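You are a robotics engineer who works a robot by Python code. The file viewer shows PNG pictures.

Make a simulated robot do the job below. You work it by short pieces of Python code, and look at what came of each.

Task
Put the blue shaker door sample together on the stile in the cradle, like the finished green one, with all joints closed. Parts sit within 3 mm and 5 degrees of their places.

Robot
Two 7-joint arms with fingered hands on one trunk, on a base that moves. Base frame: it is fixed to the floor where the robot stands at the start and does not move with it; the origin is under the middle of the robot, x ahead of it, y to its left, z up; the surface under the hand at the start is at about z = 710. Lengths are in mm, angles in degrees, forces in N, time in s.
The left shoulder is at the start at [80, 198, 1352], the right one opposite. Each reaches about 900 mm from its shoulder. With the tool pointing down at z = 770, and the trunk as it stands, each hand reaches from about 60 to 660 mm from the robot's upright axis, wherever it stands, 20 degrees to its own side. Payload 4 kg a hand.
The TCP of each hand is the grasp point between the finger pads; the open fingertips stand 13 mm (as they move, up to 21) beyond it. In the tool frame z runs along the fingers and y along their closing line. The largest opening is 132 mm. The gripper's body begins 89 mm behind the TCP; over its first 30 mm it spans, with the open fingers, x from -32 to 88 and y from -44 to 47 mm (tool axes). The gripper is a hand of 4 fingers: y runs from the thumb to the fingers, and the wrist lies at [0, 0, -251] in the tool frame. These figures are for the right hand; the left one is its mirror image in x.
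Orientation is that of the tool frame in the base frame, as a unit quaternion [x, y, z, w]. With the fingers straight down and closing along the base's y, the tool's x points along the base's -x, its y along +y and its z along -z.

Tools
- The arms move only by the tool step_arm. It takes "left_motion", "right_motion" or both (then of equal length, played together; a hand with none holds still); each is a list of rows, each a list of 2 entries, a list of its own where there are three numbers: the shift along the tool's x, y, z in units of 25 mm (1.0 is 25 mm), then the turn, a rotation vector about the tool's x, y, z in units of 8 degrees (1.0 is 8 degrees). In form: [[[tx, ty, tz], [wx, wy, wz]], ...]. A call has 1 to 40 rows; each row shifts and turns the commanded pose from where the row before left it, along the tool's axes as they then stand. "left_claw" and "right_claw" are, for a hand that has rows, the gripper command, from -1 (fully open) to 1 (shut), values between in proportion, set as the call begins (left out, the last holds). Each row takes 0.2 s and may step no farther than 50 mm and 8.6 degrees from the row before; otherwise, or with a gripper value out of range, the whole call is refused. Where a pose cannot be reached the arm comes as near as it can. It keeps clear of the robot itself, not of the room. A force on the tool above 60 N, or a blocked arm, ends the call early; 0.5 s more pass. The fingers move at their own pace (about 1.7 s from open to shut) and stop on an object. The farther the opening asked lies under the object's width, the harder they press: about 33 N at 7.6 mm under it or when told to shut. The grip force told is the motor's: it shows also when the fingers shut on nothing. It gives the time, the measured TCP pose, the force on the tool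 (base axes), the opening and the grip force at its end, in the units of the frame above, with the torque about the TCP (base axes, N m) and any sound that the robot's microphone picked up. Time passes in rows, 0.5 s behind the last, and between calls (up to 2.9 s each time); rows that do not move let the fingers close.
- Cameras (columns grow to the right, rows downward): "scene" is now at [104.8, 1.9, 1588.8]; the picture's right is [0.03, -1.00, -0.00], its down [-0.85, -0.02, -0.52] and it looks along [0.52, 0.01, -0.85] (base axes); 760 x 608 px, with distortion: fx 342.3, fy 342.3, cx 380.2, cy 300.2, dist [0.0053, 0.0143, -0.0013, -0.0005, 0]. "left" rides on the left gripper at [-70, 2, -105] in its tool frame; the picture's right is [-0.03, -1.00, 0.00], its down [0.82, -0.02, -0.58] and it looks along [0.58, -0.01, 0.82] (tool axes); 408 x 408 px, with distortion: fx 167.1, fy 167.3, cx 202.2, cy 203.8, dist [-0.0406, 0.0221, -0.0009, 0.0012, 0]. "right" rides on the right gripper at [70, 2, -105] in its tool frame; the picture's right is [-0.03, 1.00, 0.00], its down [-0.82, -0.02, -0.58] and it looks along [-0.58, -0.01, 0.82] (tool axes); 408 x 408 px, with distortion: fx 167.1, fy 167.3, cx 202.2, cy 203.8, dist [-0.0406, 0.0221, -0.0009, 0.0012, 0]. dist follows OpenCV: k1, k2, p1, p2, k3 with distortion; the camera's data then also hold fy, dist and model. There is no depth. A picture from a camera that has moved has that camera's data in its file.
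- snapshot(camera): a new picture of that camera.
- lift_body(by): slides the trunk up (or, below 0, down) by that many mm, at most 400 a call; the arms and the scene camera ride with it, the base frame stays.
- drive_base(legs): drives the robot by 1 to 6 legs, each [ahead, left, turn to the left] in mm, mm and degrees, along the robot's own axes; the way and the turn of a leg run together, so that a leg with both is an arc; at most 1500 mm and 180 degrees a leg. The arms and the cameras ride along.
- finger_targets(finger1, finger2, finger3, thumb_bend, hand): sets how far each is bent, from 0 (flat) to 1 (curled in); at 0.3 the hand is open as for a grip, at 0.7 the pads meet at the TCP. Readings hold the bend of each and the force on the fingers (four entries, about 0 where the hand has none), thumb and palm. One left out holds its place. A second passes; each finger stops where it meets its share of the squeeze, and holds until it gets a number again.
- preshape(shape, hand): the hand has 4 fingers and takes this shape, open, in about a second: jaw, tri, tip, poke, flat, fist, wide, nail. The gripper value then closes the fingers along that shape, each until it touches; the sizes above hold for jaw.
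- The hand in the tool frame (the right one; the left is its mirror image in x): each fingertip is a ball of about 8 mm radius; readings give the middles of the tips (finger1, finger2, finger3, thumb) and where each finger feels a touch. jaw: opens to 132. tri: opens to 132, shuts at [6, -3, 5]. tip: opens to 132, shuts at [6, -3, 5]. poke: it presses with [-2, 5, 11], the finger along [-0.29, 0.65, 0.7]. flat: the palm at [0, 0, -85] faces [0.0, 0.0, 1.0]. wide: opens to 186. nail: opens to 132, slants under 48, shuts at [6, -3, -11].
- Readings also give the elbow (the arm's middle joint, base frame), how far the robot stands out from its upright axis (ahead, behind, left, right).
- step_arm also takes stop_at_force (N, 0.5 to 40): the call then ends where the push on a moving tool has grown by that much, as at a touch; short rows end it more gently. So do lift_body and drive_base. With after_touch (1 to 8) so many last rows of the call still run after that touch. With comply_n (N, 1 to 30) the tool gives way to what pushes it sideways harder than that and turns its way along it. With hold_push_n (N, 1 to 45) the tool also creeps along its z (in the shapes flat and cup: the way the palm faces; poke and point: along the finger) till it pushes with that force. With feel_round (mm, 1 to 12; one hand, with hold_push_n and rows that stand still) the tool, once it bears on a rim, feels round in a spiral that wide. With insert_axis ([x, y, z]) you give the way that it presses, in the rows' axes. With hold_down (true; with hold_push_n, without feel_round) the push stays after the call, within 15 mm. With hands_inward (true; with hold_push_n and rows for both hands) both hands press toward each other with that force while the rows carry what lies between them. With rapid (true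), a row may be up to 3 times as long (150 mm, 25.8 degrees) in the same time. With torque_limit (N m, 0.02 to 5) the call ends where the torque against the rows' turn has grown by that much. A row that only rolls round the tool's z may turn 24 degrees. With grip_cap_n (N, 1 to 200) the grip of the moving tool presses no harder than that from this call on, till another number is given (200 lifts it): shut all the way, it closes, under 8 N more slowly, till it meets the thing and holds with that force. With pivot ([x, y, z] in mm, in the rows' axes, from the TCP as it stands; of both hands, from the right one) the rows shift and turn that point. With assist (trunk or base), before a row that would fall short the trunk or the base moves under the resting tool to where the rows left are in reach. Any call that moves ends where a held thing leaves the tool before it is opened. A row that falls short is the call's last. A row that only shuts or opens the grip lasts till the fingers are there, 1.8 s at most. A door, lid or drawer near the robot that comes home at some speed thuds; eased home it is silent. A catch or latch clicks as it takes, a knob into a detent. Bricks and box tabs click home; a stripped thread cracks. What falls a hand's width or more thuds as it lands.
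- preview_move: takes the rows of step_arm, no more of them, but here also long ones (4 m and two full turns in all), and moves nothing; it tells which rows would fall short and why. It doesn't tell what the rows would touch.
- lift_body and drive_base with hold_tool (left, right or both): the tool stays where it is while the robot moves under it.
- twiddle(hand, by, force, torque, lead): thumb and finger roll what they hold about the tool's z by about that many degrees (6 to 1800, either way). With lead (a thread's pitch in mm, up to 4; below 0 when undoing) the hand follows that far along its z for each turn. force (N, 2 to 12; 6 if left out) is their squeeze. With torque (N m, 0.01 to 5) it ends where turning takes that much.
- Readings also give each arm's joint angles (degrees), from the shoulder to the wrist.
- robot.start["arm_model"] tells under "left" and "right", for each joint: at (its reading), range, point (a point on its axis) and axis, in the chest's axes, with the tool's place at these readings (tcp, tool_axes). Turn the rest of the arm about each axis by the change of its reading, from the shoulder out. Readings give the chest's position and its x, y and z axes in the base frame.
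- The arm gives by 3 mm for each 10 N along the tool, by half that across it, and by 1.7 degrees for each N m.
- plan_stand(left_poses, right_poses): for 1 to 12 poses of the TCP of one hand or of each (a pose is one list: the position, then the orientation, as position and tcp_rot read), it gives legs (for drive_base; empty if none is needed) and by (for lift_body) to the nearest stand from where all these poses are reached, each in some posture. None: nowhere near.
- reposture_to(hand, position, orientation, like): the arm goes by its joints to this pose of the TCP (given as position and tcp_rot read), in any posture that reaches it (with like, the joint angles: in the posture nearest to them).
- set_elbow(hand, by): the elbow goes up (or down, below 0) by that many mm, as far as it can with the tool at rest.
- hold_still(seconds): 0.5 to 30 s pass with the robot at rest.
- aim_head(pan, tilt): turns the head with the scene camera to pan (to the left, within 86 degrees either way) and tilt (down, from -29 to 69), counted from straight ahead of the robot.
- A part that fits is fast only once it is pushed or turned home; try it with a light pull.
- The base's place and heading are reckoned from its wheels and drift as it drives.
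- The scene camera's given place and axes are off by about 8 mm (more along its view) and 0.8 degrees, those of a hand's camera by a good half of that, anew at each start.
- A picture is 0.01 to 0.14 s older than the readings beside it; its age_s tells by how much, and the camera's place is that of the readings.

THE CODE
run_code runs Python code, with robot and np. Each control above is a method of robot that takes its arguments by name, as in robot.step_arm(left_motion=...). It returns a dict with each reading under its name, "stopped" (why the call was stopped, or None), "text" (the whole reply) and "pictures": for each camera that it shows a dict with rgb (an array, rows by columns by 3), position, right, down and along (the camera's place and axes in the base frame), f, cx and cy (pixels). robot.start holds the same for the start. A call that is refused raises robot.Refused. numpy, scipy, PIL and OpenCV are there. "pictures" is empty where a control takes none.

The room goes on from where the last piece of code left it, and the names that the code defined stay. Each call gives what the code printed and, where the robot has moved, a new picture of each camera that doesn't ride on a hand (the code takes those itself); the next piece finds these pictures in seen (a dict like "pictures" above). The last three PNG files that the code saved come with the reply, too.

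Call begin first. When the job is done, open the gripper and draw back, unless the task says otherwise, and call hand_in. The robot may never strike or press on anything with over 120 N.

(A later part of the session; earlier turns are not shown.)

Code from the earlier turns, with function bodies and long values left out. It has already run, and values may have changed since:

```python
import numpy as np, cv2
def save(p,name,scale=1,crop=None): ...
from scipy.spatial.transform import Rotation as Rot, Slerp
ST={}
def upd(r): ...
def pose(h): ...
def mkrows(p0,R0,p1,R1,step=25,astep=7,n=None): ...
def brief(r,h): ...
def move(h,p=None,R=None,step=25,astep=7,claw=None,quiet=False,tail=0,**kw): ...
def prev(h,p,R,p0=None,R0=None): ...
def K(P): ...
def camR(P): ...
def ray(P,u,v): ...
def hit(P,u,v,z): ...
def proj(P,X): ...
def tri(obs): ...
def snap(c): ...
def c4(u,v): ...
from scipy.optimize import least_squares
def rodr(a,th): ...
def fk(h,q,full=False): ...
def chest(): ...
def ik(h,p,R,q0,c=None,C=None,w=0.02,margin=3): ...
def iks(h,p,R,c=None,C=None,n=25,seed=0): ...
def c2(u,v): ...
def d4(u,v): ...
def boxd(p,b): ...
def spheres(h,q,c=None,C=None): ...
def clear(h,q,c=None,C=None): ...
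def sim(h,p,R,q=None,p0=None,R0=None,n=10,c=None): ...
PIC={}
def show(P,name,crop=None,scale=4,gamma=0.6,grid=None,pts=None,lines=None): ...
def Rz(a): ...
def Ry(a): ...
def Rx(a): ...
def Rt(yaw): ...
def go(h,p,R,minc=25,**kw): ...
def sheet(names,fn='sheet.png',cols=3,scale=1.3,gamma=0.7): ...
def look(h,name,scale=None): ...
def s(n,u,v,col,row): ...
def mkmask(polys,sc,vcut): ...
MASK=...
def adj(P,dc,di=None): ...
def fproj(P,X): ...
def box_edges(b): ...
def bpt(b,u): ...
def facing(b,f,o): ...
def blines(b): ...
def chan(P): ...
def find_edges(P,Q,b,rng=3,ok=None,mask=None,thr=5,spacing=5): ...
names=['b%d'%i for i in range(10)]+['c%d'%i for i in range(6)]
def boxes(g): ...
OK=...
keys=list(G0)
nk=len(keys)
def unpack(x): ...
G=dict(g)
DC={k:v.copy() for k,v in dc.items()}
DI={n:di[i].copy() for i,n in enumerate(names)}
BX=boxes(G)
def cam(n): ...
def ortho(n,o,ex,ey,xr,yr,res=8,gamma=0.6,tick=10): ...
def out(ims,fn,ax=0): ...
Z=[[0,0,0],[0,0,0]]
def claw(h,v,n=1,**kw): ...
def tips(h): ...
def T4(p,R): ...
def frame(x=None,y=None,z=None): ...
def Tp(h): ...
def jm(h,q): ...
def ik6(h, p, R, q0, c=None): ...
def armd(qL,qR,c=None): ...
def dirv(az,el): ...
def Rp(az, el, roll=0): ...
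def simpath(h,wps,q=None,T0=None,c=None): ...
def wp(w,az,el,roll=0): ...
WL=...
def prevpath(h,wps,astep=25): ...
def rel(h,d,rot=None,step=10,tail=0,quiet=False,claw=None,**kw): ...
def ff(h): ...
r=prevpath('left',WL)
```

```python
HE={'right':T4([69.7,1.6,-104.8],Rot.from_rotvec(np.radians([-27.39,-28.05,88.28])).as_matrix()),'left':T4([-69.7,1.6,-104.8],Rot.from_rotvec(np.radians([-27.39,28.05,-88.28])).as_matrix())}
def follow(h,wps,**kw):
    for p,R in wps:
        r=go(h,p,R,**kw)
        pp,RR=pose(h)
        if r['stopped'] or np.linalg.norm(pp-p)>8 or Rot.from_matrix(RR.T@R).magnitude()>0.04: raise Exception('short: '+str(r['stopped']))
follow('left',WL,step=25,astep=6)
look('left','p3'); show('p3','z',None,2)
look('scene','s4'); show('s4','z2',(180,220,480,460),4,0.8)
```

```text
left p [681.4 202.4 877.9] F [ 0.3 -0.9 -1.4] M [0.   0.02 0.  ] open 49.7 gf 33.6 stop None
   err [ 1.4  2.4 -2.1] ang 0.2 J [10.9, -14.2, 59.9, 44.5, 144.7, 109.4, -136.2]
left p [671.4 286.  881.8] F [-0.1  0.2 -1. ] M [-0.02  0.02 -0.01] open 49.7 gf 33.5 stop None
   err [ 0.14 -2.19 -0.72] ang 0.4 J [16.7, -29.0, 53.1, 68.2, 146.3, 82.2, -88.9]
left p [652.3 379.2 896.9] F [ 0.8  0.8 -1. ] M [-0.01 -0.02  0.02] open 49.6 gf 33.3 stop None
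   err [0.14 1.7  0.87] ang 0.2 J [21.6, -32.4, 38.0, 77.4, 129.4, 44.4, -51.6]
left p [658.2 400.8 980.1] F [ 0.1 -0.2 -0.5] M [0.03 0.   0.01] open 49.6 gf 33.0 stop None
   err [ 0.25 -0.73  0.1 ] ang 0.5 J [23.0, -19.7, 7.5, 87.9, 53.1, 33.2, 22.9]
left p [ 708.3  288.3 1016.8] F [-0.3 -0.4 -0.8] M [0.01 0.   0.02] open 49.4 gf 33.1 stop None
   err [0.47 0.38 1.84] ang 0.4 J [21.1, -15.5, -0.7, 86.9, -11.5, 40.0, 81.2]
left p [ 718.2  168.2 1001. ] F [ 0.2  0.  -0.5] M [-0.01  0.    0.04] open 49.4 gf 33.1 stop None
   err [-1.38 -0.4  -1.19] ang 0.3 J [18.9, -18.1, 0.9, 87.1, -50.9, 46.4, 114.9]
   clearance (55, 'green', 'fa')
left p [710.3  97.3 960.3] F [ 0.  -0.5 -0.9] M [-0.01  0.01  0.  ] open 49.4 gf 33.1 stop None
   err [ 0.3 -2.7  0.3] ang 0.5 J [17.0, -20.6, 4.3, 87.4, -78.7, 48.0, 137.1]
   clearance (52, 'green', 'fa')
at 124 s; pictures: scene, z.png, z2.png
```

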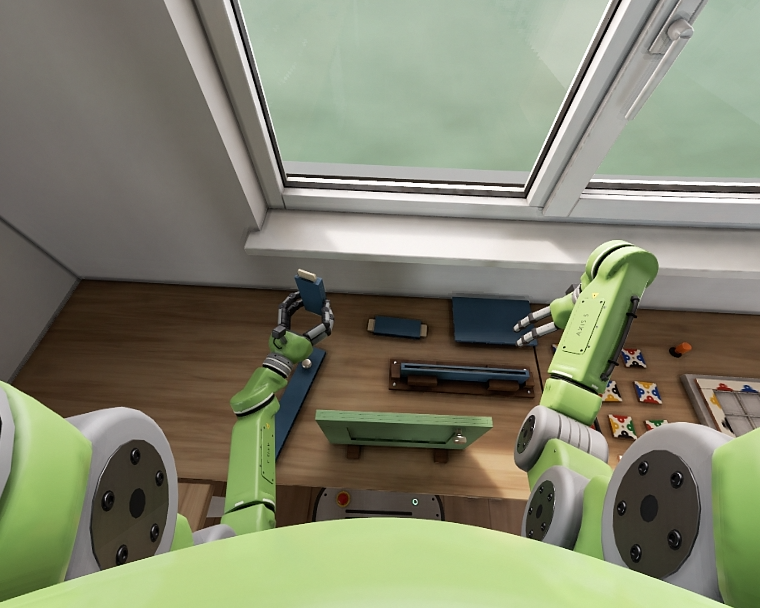

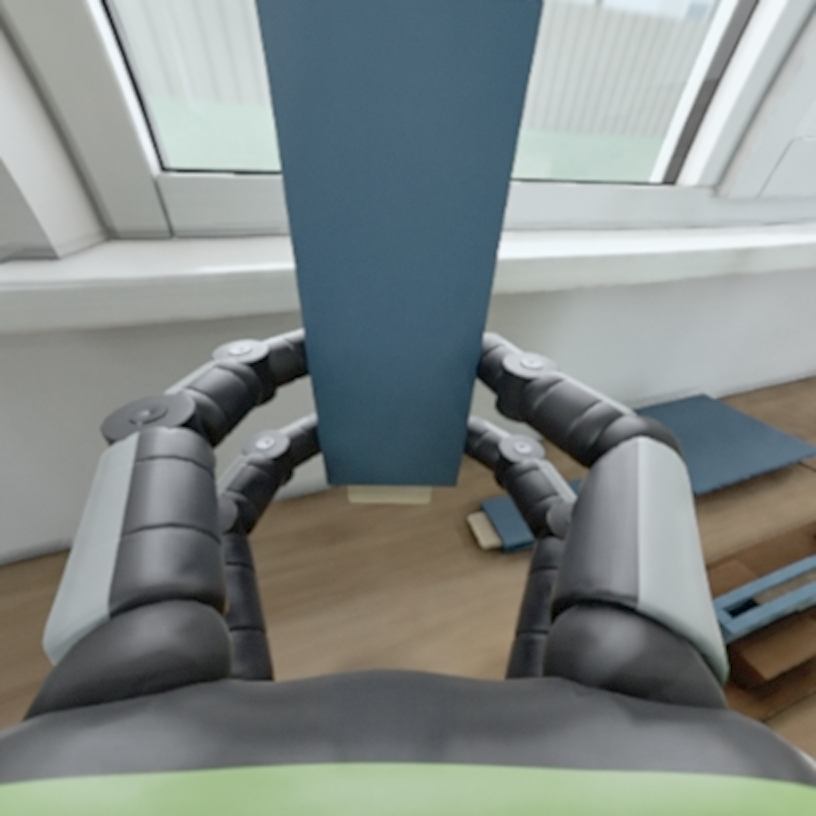

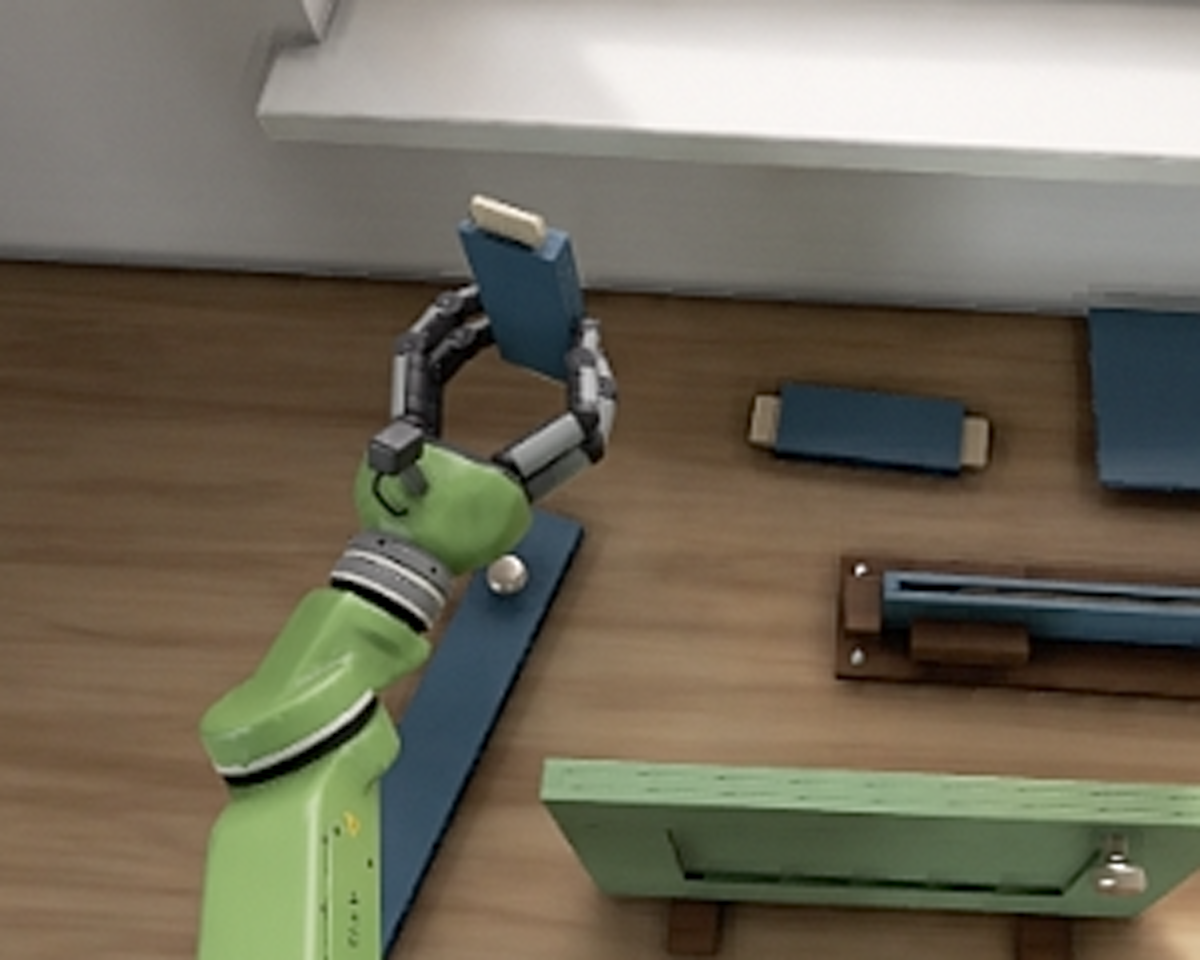

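```python
def Tcam(P): 
    Rc=camR(P); U,_,Vt=np.linalg.svd(Rc); return T4(P['position'],U@Vt)
def tcp_from(n):
    P=PIC[n]; return Tcam(P)@np.linalg.inv(HE[P['hand']])
def avgT(Ts,w=None):
    w=np.ones(len(Ts)) if w is None else np.array(w,float)
    return T4(sum(a*T[:3,3] for a,T in zip(w,Ts))/w.sum(),Rot.from_matrix([T[:3,:3] for T in Ts]).mean(w).as_matrix())
def Tb(b): return T4(b[0],b[1])
def bT(T,hs): return (T[:3,3].copy(),T[:3,:3].copy(),np.array(hs,float))
def dT(T,d): return T@T4(d[:3],Rot.from_rotvec(np.radians(d[3:])).as_matrix())
def fitbox(T0,hs,ns,sig=(3,3,3,2,2,2),ok=None,rngs=(6,4,2.5,2),camsig=(.5,.12),verbose=True,masks=None):
    d=np.zeros(6); ns=list(ns); x=np.zeros(6+6*len(ns)); Qs=[cam(n) if isinstance(n,str) else n for n in ns]
    for rng in rngs:
        b=bT(dT(T0,x[:6]),hs); E=[]
        for i,Q in enumerate(Qs):
            e=find_edges(Q,adj(Q,np.zeros(6),x[6+6*i:12+6*i]),b,rng,ok,None if masks is None else masks[i],spacing=3)
            if len(e)>3: E.append((i,np.array([a[0] for a in e]),np.array([a[1] for a in e]),np.array([a[2] for a in e])))
        def res(x,raw=False):
            b=bT(dT(T0,x[:6]),hs)
            rs=[((fproj(adj(Qs[i],np.zeros(6),x[6+6*i:12+6*i]),bpt(b,U))[0]-uv)*nn).sum(1) for i,U,uv,nn in E]
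            if raw: return rs
            r=np.concatenate(rs); sc=max(0.4,rng/6); r=np.sign(r)*np.sqrt(np.log1p((r/sc)**2))*sc/0.8
            return np.r_[r,x[:6]/np.array(sig),(x[6:].reshape(-1,6)/np.repeat(camsig,3)).ravel()]
        sol=least_squares(res,x,max_nfev=15); x=sol.x
    sd=np.sqrt(np.diag(np.linalg.inv(sol.jac.T@sol.jac)))
    if verbose: print('fit d',x[:6],'sd',sd[:6],[(len(r),round(float(np.median(np.abs(r))),2)) for r in res(x,True)])
    return dT(T0,x[:6]),[adj(Q,np.zeros(6),x[6+6*i:12+6*i]) for i,Q in enumerate(Qs)]
def pT(T,name=''): print(name,T[:3,3],'X',T[:3,0].round(3).tolist(),'Y',T[:3,1].round(3).tolist(),'Z',T[:3,2].round(3).tolist())
HR=[70,28,10]
# rail frame: X length (to the top), Y to the groove, Z face towards left hand
gL=T4([-30.5,0,5],frame(x=[-1,0,0],y=[0,1,0]))
TA=tcp_from('p3')@gL; pT(TA)
TA,_=fitbox(TA,HR,['p3'],sig=(2,2,1.5,2,2,2)); pT(np.linalg.inv(tcp_from('p3'))@TA,'in left')
go('right',[680,-200,1040],Rt(40),claw=0.0)
go('right',[670,-30,1060],Rt(70),tail=2); look('right','q0')
TA,Qs=fitbox(TA,HR,['p3','q0']); pT(TA)
out([show(Q,'z',None,2,lines=blines(bT(TA,HR))) for Q in Qs],'z.png',1)
```

```text
[712.87  95.62 989.56] X [-0.007, -0.001, 1.0] Y [0.343, 0.939, 0.003] Z [-0.939, 0.343, -0.006]
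fit d [ 0.1   0.43 -0.34  0.59  0.21 -0.34] sd [0.8  0.54 0.53 0.87 0.37 0.16] [(99, 0.18)]
in left [-30.6    0.43   5.34] X [-1.0, -0.006, 0.004] Y [-0.006, 1.0, -0.01] Z [-0.004, -0.01, -1.0]
right p [ 680.8 -196.5 1040.3] F [0.  0.2 0.6] M [0. 0. 0.] open 65.6 gf 0.1 stop None
   err [0.8 3.5 0.3] ang 0.3 J [-10.3, -16.0, 73.8, 56.6, 116.6, 151.8, -2.9]
right p [ 668.2  -33.8 1058.9] F [ 0.2 -0.1  0.9] M [0.02 0.02 0.01] open 65.7 gf 0.1 stop None
   err [-1.8 -3.8 -1.1] ang 0.3 J [-31.2, -3.2, 70.6, 45.6, 119.9, 148.0, -9.2]
fit d [-0.59  0.21 -0.32  0.08 -0.31  0.  ] sd [0.71 0.52 0.46 0.48 0.21 0.16] [(98, 0.19), (117, 0.28)]
 [713.71  96.   989.07] X [-0.01, -0.006, 1.0] Y [0.331, 0.943, 0.009] Z [-0.943, 0.332, -0.008]
at 129 s; pictures: scene, z.png
```

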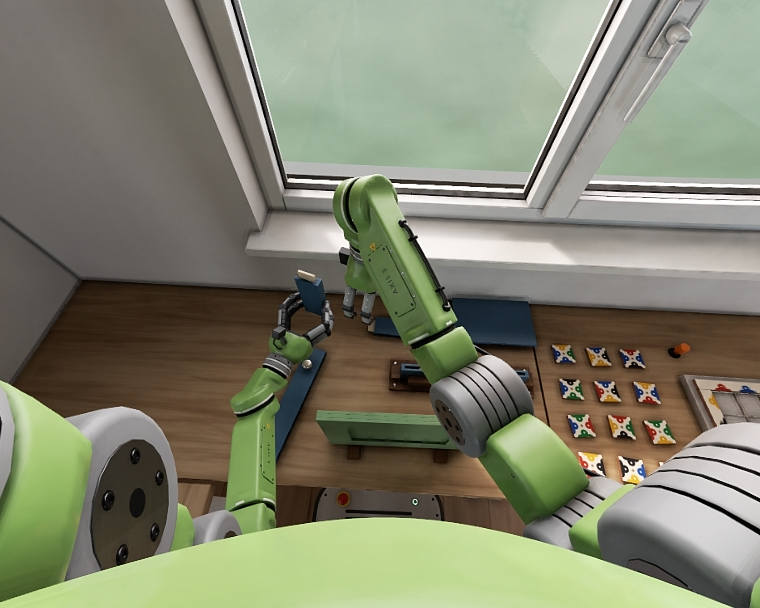

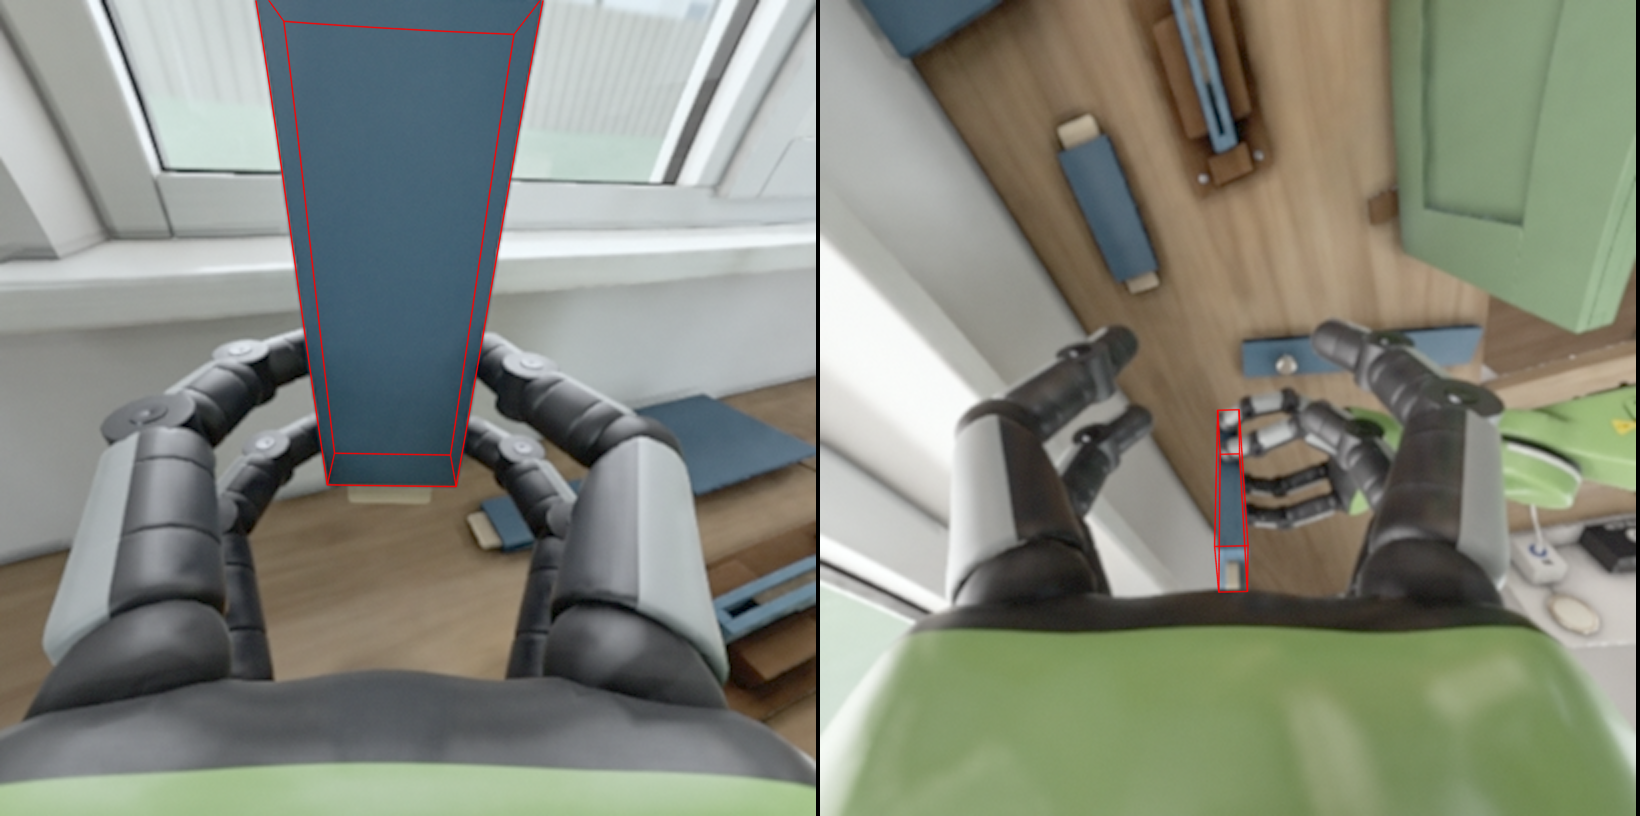

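```python
gR=T4([38,0,0],frame(x=[0,-1,0],z=[-1,0,0]))
TR=TA@gR
pre=TR@T4([70,0,-25],np.eye(3))
go('right',pre[:3,3],pre[:3,:3],step=15)
pre=TR@T4([0,0,-25],np.eye(3))
go('right',pre[:3,3],pre[:3,:3],step=10,stop_at_force=6)
go('right',TR[:3,3],TR[:3,:3],step=8,tail=2,stop_at_force=6)
look('right','q1'); look('left','p4')
TA,Qs=fitbox(TA,HR,['p4','q1']); pT(TA)
pT(np.linalg.inv(TA)@tcp_from('q1'),'R in rail (cam)'); pT(np.linalg.inv(TA)@Tp('right'),'R in rail (reading)')
out([show(Q,'z',None,2,lines=blines(bT(TA,HR))) for Q in Qs],'z.png',1)
```

```text
right p [ 690.3   32.  1051.9] F [-0.6 -0.4 -0.1] M [ 0.    0.01 -0.02] open 65.7 gf 0.1 stop None
   err [0.45 2.41 0.46] ang 0.2 J [-36.0, 13.1, 55.1, 42.1, 125.3, 141.2, 0.5]
right p [ 712.4   94.6 1051. ] F [ 0.4 -0.5  0.5] M [0.01 0.02 0.02] open 65.7 gf 0.0 stop None
   err [-0.65 -1.03 -1.07] ang 0.3 J [-40.1, 32.3, 37.6, 35.2, 131.3, 132.0, 11.0]
right p [ 713.7   95.8 1027.4] F [ 0.  -1.4  0.2] M [0.02 0.04 0.01] open 65.7 gf 0.2 stop None
   err [0.39 0.02 0.33] ang 0.2 J [-40.1, 33.0, 33.2, 36.1, 134.4, 127.2, 14.2]
fit d [-1.04  4.09 -0.09  0.15 -0.37  0.78] sd [0.56 0.44 0.45 0.37 0.17 0.29] [(59, 0.23), (112, 0.21)]
 [715.15  99.83 988.07] X [-0.012, 0.009, 1.0] Y [0.329, 0.944, -0.005] Z [-0.944, 0.329, -0.014]
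R in rail (cam) [38.67 -4.96 -0.43] X [-0.011, -1.0, 0.001] Y [0.005, 0.001, 1.0] Z [-1.0, 0.011, 0.005]
R in rail (reading) [39.31 -4.47 -0.52] X [-0.011, -1.0, 0.001] Y [0.005, 0.001, 1.0] Z [-1.0, 0.011, 0.005]
at 136 s; pictures: scene, z.png
```

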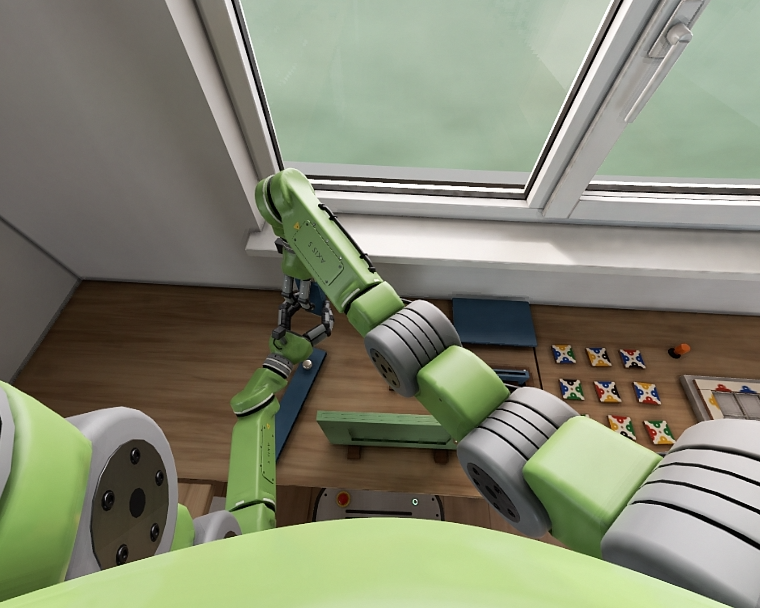

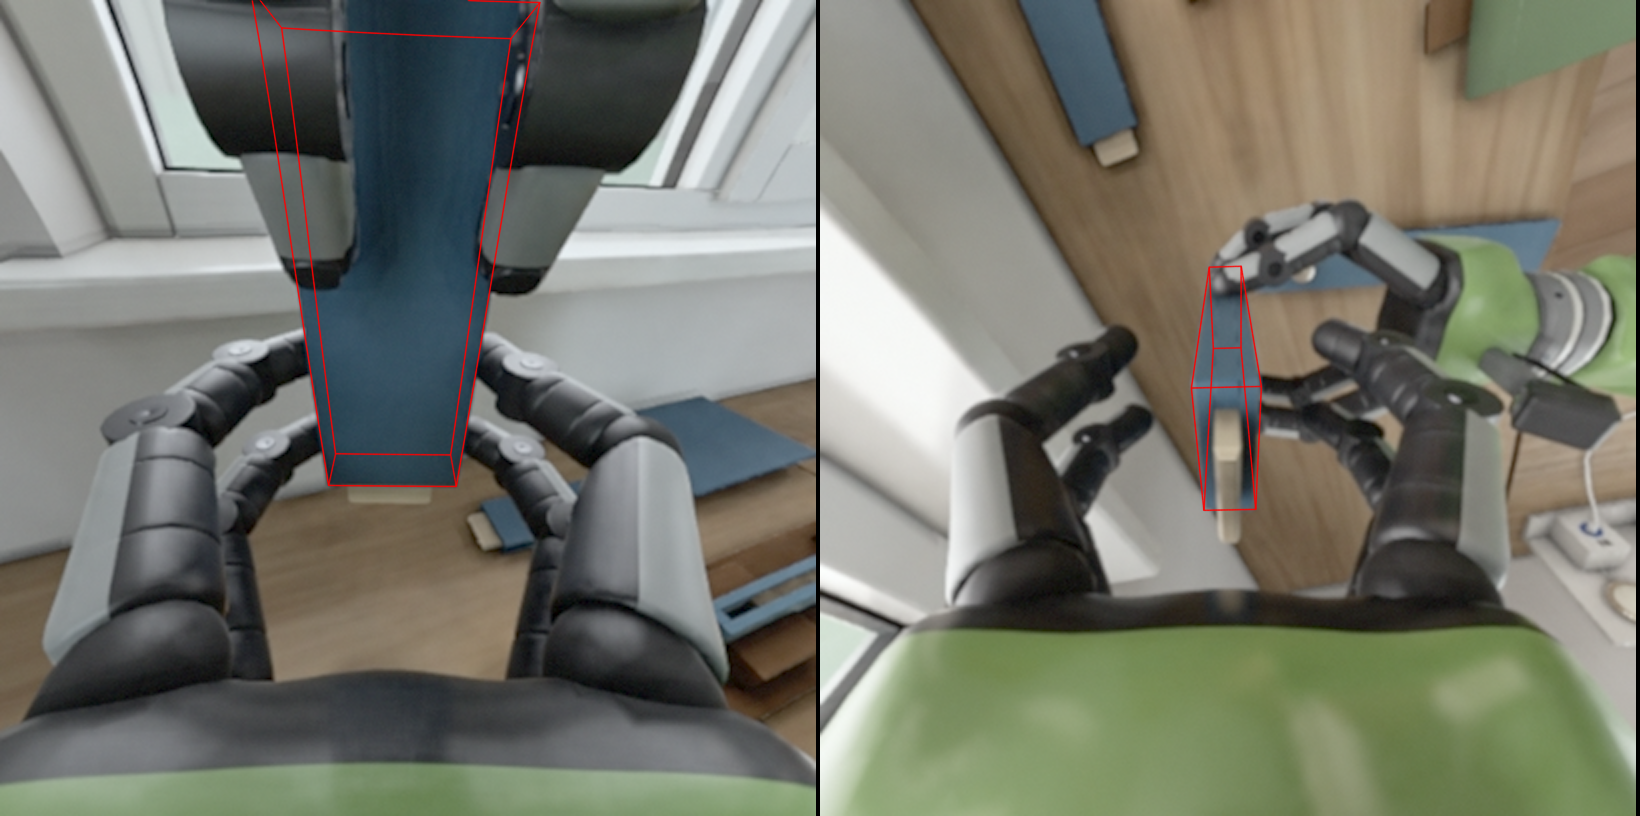

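```python
print(ST['left_position'],tcp_from('p3')[:3,3],tcp_from('p4')[:3,3],ST['chest position'],ST['chest axes'])
def reltool(h,D,n=None,tail=0,quiet=False,claw=None,step=5,**kw):
    rows=mkrows(np.zeros(3),np.eye(3),D[:3,3],D[:3,:3],step,3,n)+[Z]*tail
    a={h+'_motion':rows}
    if claw is not None: a[h+'_claw']=claw
    r=upd(robot.step_arm(**a,**kw))
    if not quiet: brief(r,h)
    return r
inv=np.linalg.inv
reltool('right',inv(tcp_from('q1'))@TA@gR,tail=3)
look('right','q2'); look('left','p5')
TA,Qs=fitbox(TA,HR,['p5','q2']); pT(TA)
pT(inv(TA)@tcp_from('q2'),'R in rail (cam)')
```

```text
[710.7, 99.9, 960.3] [708.38  97.36 959.03] [709.39 100.53 959.59] [200.0, -69.8, 1424.9] [[1.0, 0.0005, -0.0019], [-0.0005, 1.0, -0.0012], [0.0019, 0.0012, 1.0]]
right p [ 714.2  102.2 1026.6] F [ 0.3 -0.3  0.9] M [ 0.02  0.01 -0.03] open 65.7 gf 0.1 stop None
fit d [ 0.1  -0.59  0.08  0.06 -0.01 -0.08] sd [0.57 0.43 0.45 0.34 0.17 0.31] [(55, 0.21), (106, 0.17)]
 [714.88  99.3  988.17] X [-0.013, 0.008, 1.0] Y [0.328, 0.945, -0.003] Z [-0.945, 0.328, -0.015]
R in rail (cam) [38.33  0.84  0.45] X [0.002, -1.0, 0.004] Y [0.003, 0.004, 1.0] Z [-1.0, -0.002, 0.003]
at 137 s; pictures: scene
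```

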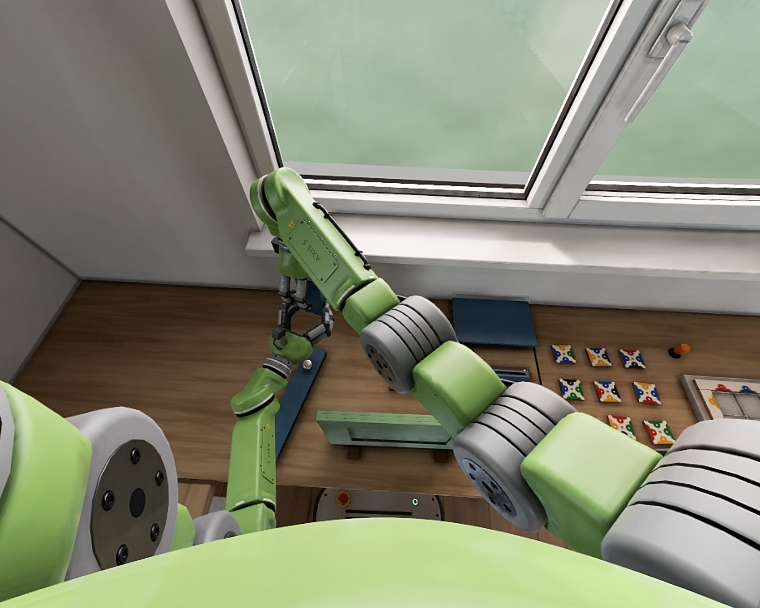

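```python
claw('right',0.5,2); brief(ST|{'stopped':None},'right')
r=claw('right',1,3); brief(r,'right'); brief(r,'left'); ff('right')
if 12<ST['right_opening']<22 and ST['right_grasp_force']>25:
    r=claw('left',-0.3,2); brief(r,'left'); brief(r,'right'); ff('right')
    reltool('left',T4([0,0,-45],np.eye(3)),step=10,tail=2)
look('right','q3'); look('left','p6')
TA=tcp_from('q3')@inv(gR)
TA,Qs=fitbox(TA,HR,['p6','q3']); pT(TA)
pT(inv(TA)@tcp_from('q3'),'R in rail (cam)')
out([show(Q,'z',None,2,lines=blines(bT(TA,HR))) for Q in Qs],'z.png',1)
```

```text
right p [ 714.2  102.3 1026.6] F [-0.5  0.   0.5] M [0.05 0.03 0.03] open 33.9 gf 0.1 stop None
right p [ 713.7  102.1 1026.1] F [ 1.7 -0.5  0.4] M [-0.02  0.01  0.02] open 15.1 gf 33.1 stop None
left p [709.6  99.5 959.9] F [-0.6  0.2  1. ] M [ 0.01 -0.13  0.04] open 49.4 gf 32.5 stop None
   fingers [29.8, 28.9, 28.8, 0.1, 31.4, 0.0] tips [ 18.   13.7   5.1 -17.4  13.7   3.8 -17.7 -14.    5.1  17.9 -14.6   4.1]
left p [710.5  99.4 960. ] F [ 0.  -0.5 -0.2] M [-0.02 -0.02 -0.01] open 85.8 gf 0.0 stop None
right p [ 713.9  102.3 1026.9] F [-0.2 -1.   0.2] M [ 0.02 -0.01 -0.02] open 15.1 gf 33.0 stop None
   fingers [30.2, 29.3, 28.7, 0.0, 30.7, 0.0] tips [ 18.   13.7   5.1 -17.4  13.7   3.8 -17.7 -14.    5.1  17.9 -12.9   3.9]
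left p [669.  113.9 960.5] F [-0.2  0.2 -0.2] M [-0.01 -0.03 -0.01] open 85.8 gf 0.1 stop None
fit d [ 0.78 -1.09 -0.34  0.02 -0.71 -0.75] sd [0.48 0.45 0.42 0.39 0.18 0.25] [(81, 0.1), (122, 0.3)]
 [714.15  99.13 989.59] X [-0.025, -0.0, 1.0] Y [0.331, 0.944, 0.008] Z [-0.943, 0.331, -0.023]
R in rail (cam) [37.2   1.58 -0.12] X [0.013, -1.0, 0.0] Y [0.012, 0.0, 1.0] Z [-1.0, -0.013, 0.012]
at 145 s; pictures: scene, z.png
```

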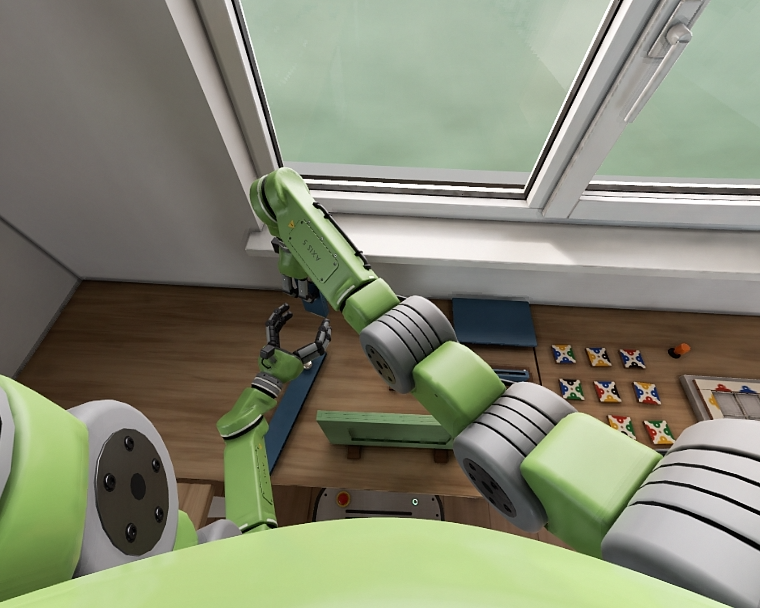

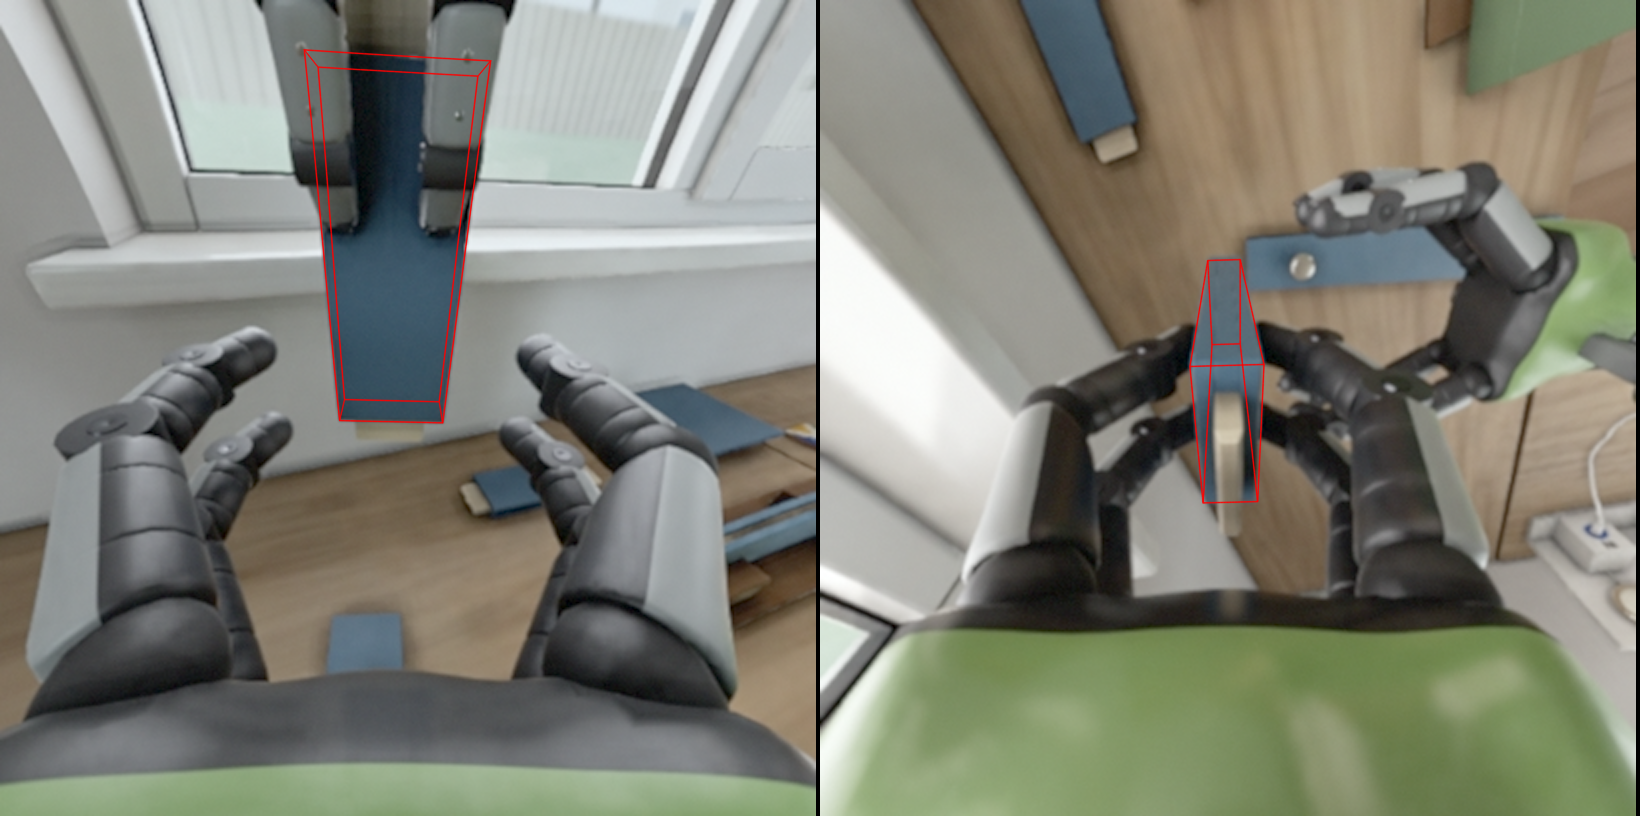

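```python
def both(n):
    look('right',n+'r'); look('left',n+'l')
def intool(nv,nh):
    # camera of picture nv expressed in the tool frame of the hand that took picture nh
    Q=dict(cam(nv)); chan(PIC[nv]); Q['ch']=PIC[nv]['ch']
    Th=tcp_from(nh)
    if nv!=nh: pass
    M=inv(Th)@Tcam(Q); Q['position']=M[:3,3]; Q['right'],Q['down'],Q['along']=M[:3,:3].T; return Q
go('right',[714,100,1060],Rt(115),tail=2); both('u0')
go('right',[714,100,1060],Rt(160),tail=2); both('u1')
go('right',[714,100,1060],Rt(70),tail=2); both('u2')
V=[intool('u2r','u2r'),intool('u0l','u0r'),intool('u1l','u1r'),intool('u2l','u2r'),intool('p6','q3')]
AinR,Qs=fitbox(inv(tcp_from('q3'))@TA,HR,V,camsig=(.7,.12)); pT(AinR,'rail in right tool')
out([show(Q,'z',(130,0,290,260),3.4,lines=blines(bT(AinR,HR)) if i!=1 else None) for i,Q in enumerate(Qs[1:4])],'z.png',1)
```

```text
right p [ 713.9   98.6 1059.8] F [ 0.3  0.6 -1.1] M [-0.01  0.    0.02] open 15.0 gf 33.1 stop None
   err [-0.1 -1.4 -0.2] ang 0.3 J [-40.1, 33.3, 42.2, 27.9, 133.6, 129.2, -31.3]
right p [ 715.3  101.7 1061.1] F [ 0.  -0.3 -0.6] M [-0.02  0.    0.01] open 15.1 gf 32.5 stop None
   err [1.3 1.7 1.1] ang 0.1 J [-40.3, 33.8, 46.5, 20.2, 135.9, 125.2, -73.7]
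right p [ 713.4   97.9 1059. ] F [ 0.8  0.6 -1.5] M [-0.02 -0.02 -0.02] open 15.1 gf 33.4 stop None
   err [-0.6 -2.1 -1. ] ang 0.4 J [-40.0, 34.6, 35.3, 35.6, 130.8, 133.5, 11.1]
fit d [ 0.27 -1.57  0.52  0.97  0.59  0.05] sd [0.4  0.39 0.36 0.3  0.13 0.15] [(109, 0.21), (71, 0.14), (59, 0.55), (70, 0.14), (80, 0.15)]
rail in right tool [ 2.66  0.18 36.97] X [0.012, 0.002, -1.0] Y [-1.0, 0.017, -0.012] Z [0.017, 1.0, 0.002]
at 152 s; pictures: scene, z.png
```

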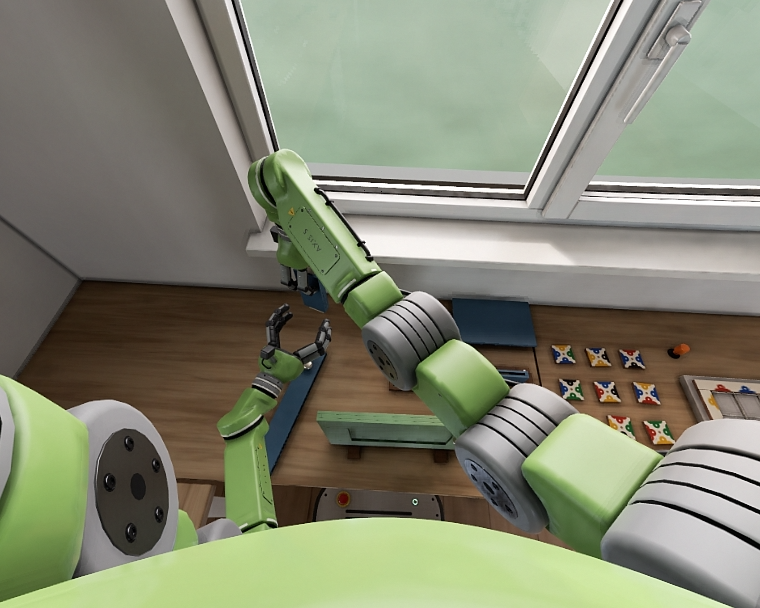

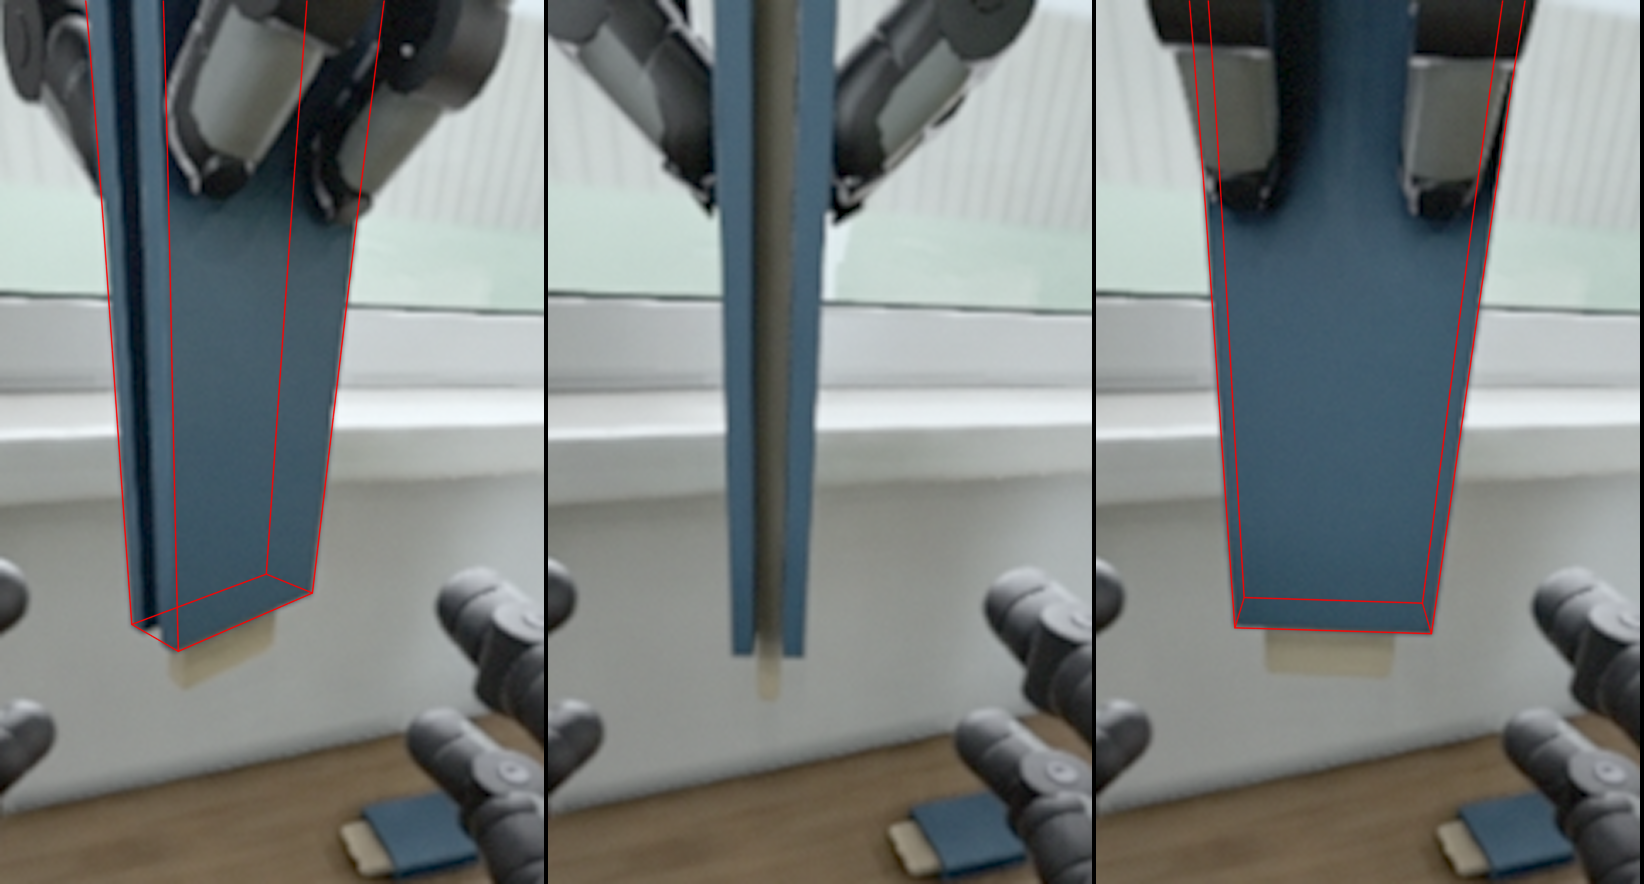

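```python
xx=np.r_[[G[k] for k in keys],DC['right'],DC['left'],np.array([DI[n] for n in names]).ravel()]
g,dc,di=unpack(xx); B=boxes(g); E0=[]
for i,n in enumerate(names):
    P=PIC[n]; Q=adj(P,dc[P['hand']],di[i])
    for k,b in B.items():
        e=find_edges(P,Q,b,2.5,OK[k],MASK[P['hand']])
        if len(e)>3: E0.append((i,k,np.array([a[0] for a in e]),np.array([a[1] for a in e]),np.array([a[2] for a in e])))
def res0(x):
    g,dc,di=unpack(x); B=boxes(g); Qs=[adj(PIC[n],dc[PIC[n]['hand']],di[i]) for i,n in enumerate(names)]
    r=np.concatenate([((fproj(Qs[i],bpt(B[k],U))[0]-uv)*nn).sum(1) for i,k,U,uv,nn in E0])
    sc=0.4; r=np.sign(r)*np.sqrt(np.log1p((r/sc)**2))*sc/0.8
    return np.r_[r,(x[nk:nk+12]/np.tile([4,4,4,.6,.6,.6],2)),(di/[.6,.6,.6,.12,.12,.12]).ravel(),(g['z0']-710.3)/.3,(g['Ls']-340)/.3]
sol=least_squares(res0,xx,max_nfev=12); g,dc,di=unpack(sol.x); print({k:round(float(v),1) for k,v in g.items()}); print(dc)
G=dict(g); DC={k:v.copy() for k,v in dc.items()}; DI={n:di[i].copy() for i,n in enumerate(names)}; BX=boxes(G)
V=[intool('u2r','u2r'),intool('u0l','u0r'),intool('u1l','u1r'),intool('u2l','u2r'),intool('p6','q3')]
AinR,Qs=fitbox(AinR,HR,V,camsig=(.7,.12)); pT(AinR,'rail in right tool')
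TS=T4(BX['s1'][0]+[0,0,BX['s1'][2][2]],BX['s1'][1]); pT(TS,'stile top frame')
def railT(side,lift=0,TS_=None): # side -1 right, +1 left
    return (TS if TS_ is None else TS_)@T4([side*142,0,70+lift],frame(x=[0,0,1],y=[-side,0,0]))
T=railT(-1,80)@inv(AinR); pT(T)
go('right',[690,-100,1040],Rt(80),quiet=True)
go('right',[T[0,3],T[1,3],1000],T[:3,:3],quiet=True)
T=railT(-1,35)@inv(AinR)
go('right',T[:3,3],T[:3,:3],step=10,tail=3)
look('right','v0')
show(cam('v0'),'z',(120,40,290,290),4,lines=blines(BX['s1'])+blines(bT(tcp_from('v0')@AinR,HR)))
```

```text
{'z0': 710.3, 'T': 19.9, 'W': 56.2, 'W2': 55.5, 'Lr': 139.7, 'Ls': 340.0, 's1x': 630.5, 's1y': -288.9, 's1a': 88.8, 's1z': 780.7, 'ax': 735.5, 'ay': 33.0, 'aa': 1.8, 'bx': 782.1, 'by': -109.6, 'ba': 85.4, 's2x': 626.4, 's2y': 206.9, 's2a': -17.2, 'px': 807.3, 'py': -400.0, 'pa': 88.7, 'pz': 743.2, 'Lp': 239.5, 'Wp': 151.6}
{'right': array([-0.01,  2.92, -9.09, -0.32, -0.07, -0.08]), 'left': array([ 3.45, -0.58, -0.77,  0.2 ,  0.21, -0.03])}
fit d [-0.49 -0.02  0.55 -0.64  0.13  0.02] sd [0.43 0.39 0.36 0.3  0.13 0.14] [(108, 0.23), (71, 0.16), (69, 0.61), (70, 0.16), (81, 0.12)]
rail in right tool [ 2.68  0.74 37.46] X [0.012, -0.0, -1.0] Y [-1.0, 0.006, -0.012] Z [0.006, 1.0, -0.0]
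stile top frame [ 630.51 -288.91  780.66] X [0.021, 1.0, 0.0] Y [-1.0, 0.021, 0.0] Z [0.0, 0.0, 1.0]
 [ 628.3  -427.78  968.09] X [-0.028, -1.0, 0.012] Y [-1.0, 0.028, -0.0] Z [-0.0, -0.012, -1.0]
right p [ 628.8 -428.3  922. ] F [-0.5  0.  -1.3] M [ 0.    0.   -0.01] open 15.4 gf 33.1 stop None
   err [ 0.5  -0.52 -1.09] ang 0.4 J [23.9, -23.0, 65.6, 55.0, 138.8, 119.5, -62.7]
at 161 s; pictures: scene, z.png
```

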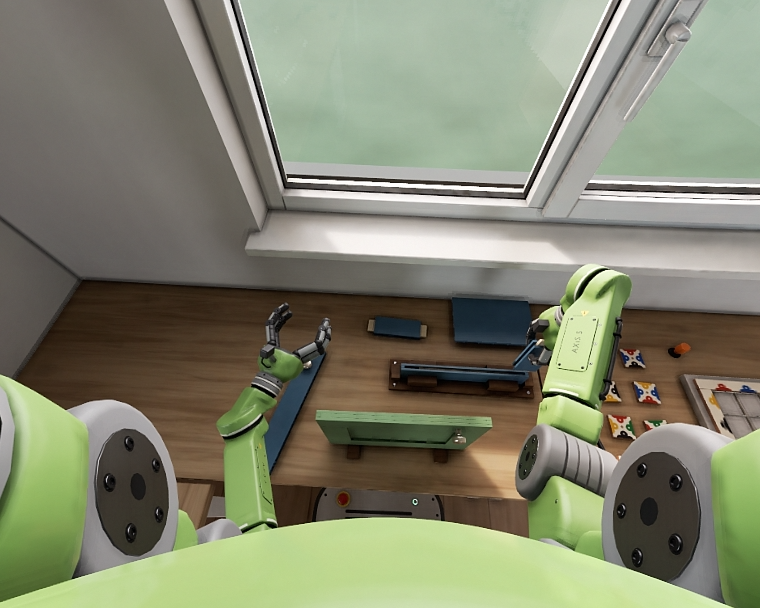

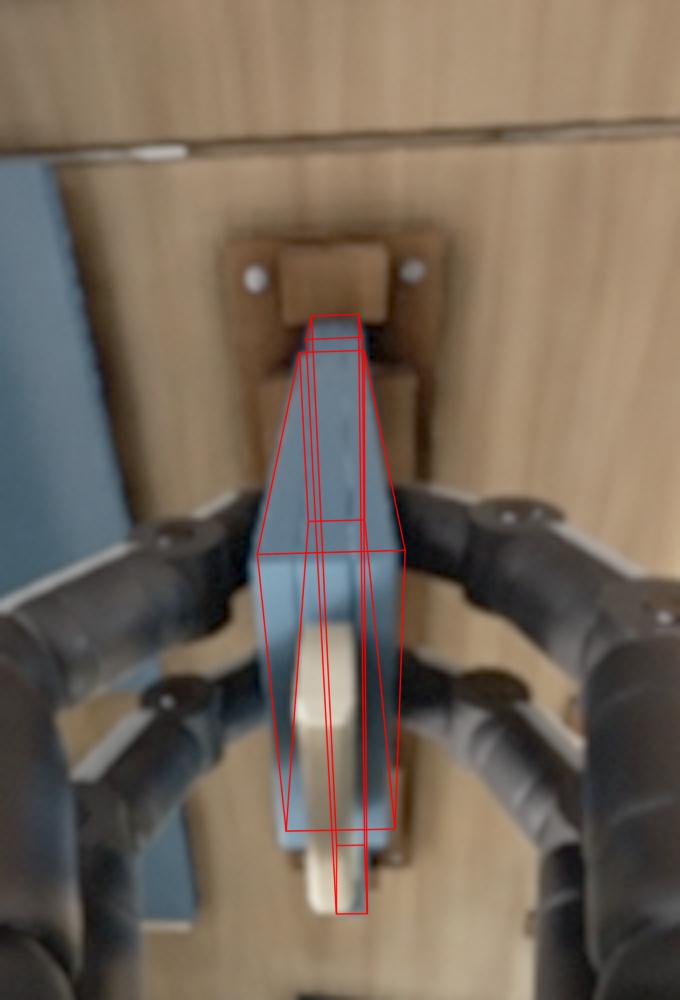

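```python
cr=(160,110,250,280)
out([show('q2','z',cr,4.5),show('q3','z',cr,4.5),show('u2r','z',cr,4.5),show('v0','z',cr,4.5)],'z.png',1)
for n in('q3','u2r','v0'):
    T,_=fitbox(AinR,HR,[intool(n,n)],camsig=(.01,.01)); pT(T,n)
print(tips('right'))
```

```text
fit d [-1.67  3.12 -1.07 -0.8  -0.79 -1.84] sd [0.9  0.36 0.15 0.28 0.11 0.45] [(112, 0.09)]
q3 [-0.46 -0.31 39.09] X [0.044, 0.014, -0.999] Y [-0.999, -0.008, -0.044] Z [-0.008, 1.0, 0.013]
fit d [-2.04  1.41 -0.43 -0.22  0.07  0.47] sd [0.81 0.35 0.17 0.29 0.14 0.35] [(109, 0.14)]
u2r [ 1.24  0.32 39.49] X [0.004, -0.001, -1.0] Y [-1.0, 0.002, -0.004] Z [0.002, 1.0, -0.001]
fit d [-0.36  0.93 -0.68 -0.44  0.38 -0.  ] sd [0.9  0.35 0.15 0.28 0.11 0.48] [(120, 0.13)]
v0 [ 1.74  0.06 37.81] X [0.012, -0.007, -1.0] Y [-1.0, -0.001, -0.012] Z [-0.001, 1.0, -0.007]
[[ 18.1  13.7   4. ]
 [-17.4  13.7   3.8]
 [-17.7 -14.    4.4]
 [ 18.  -13.9   4.5]]
at 161 s; pictures: z.png
```

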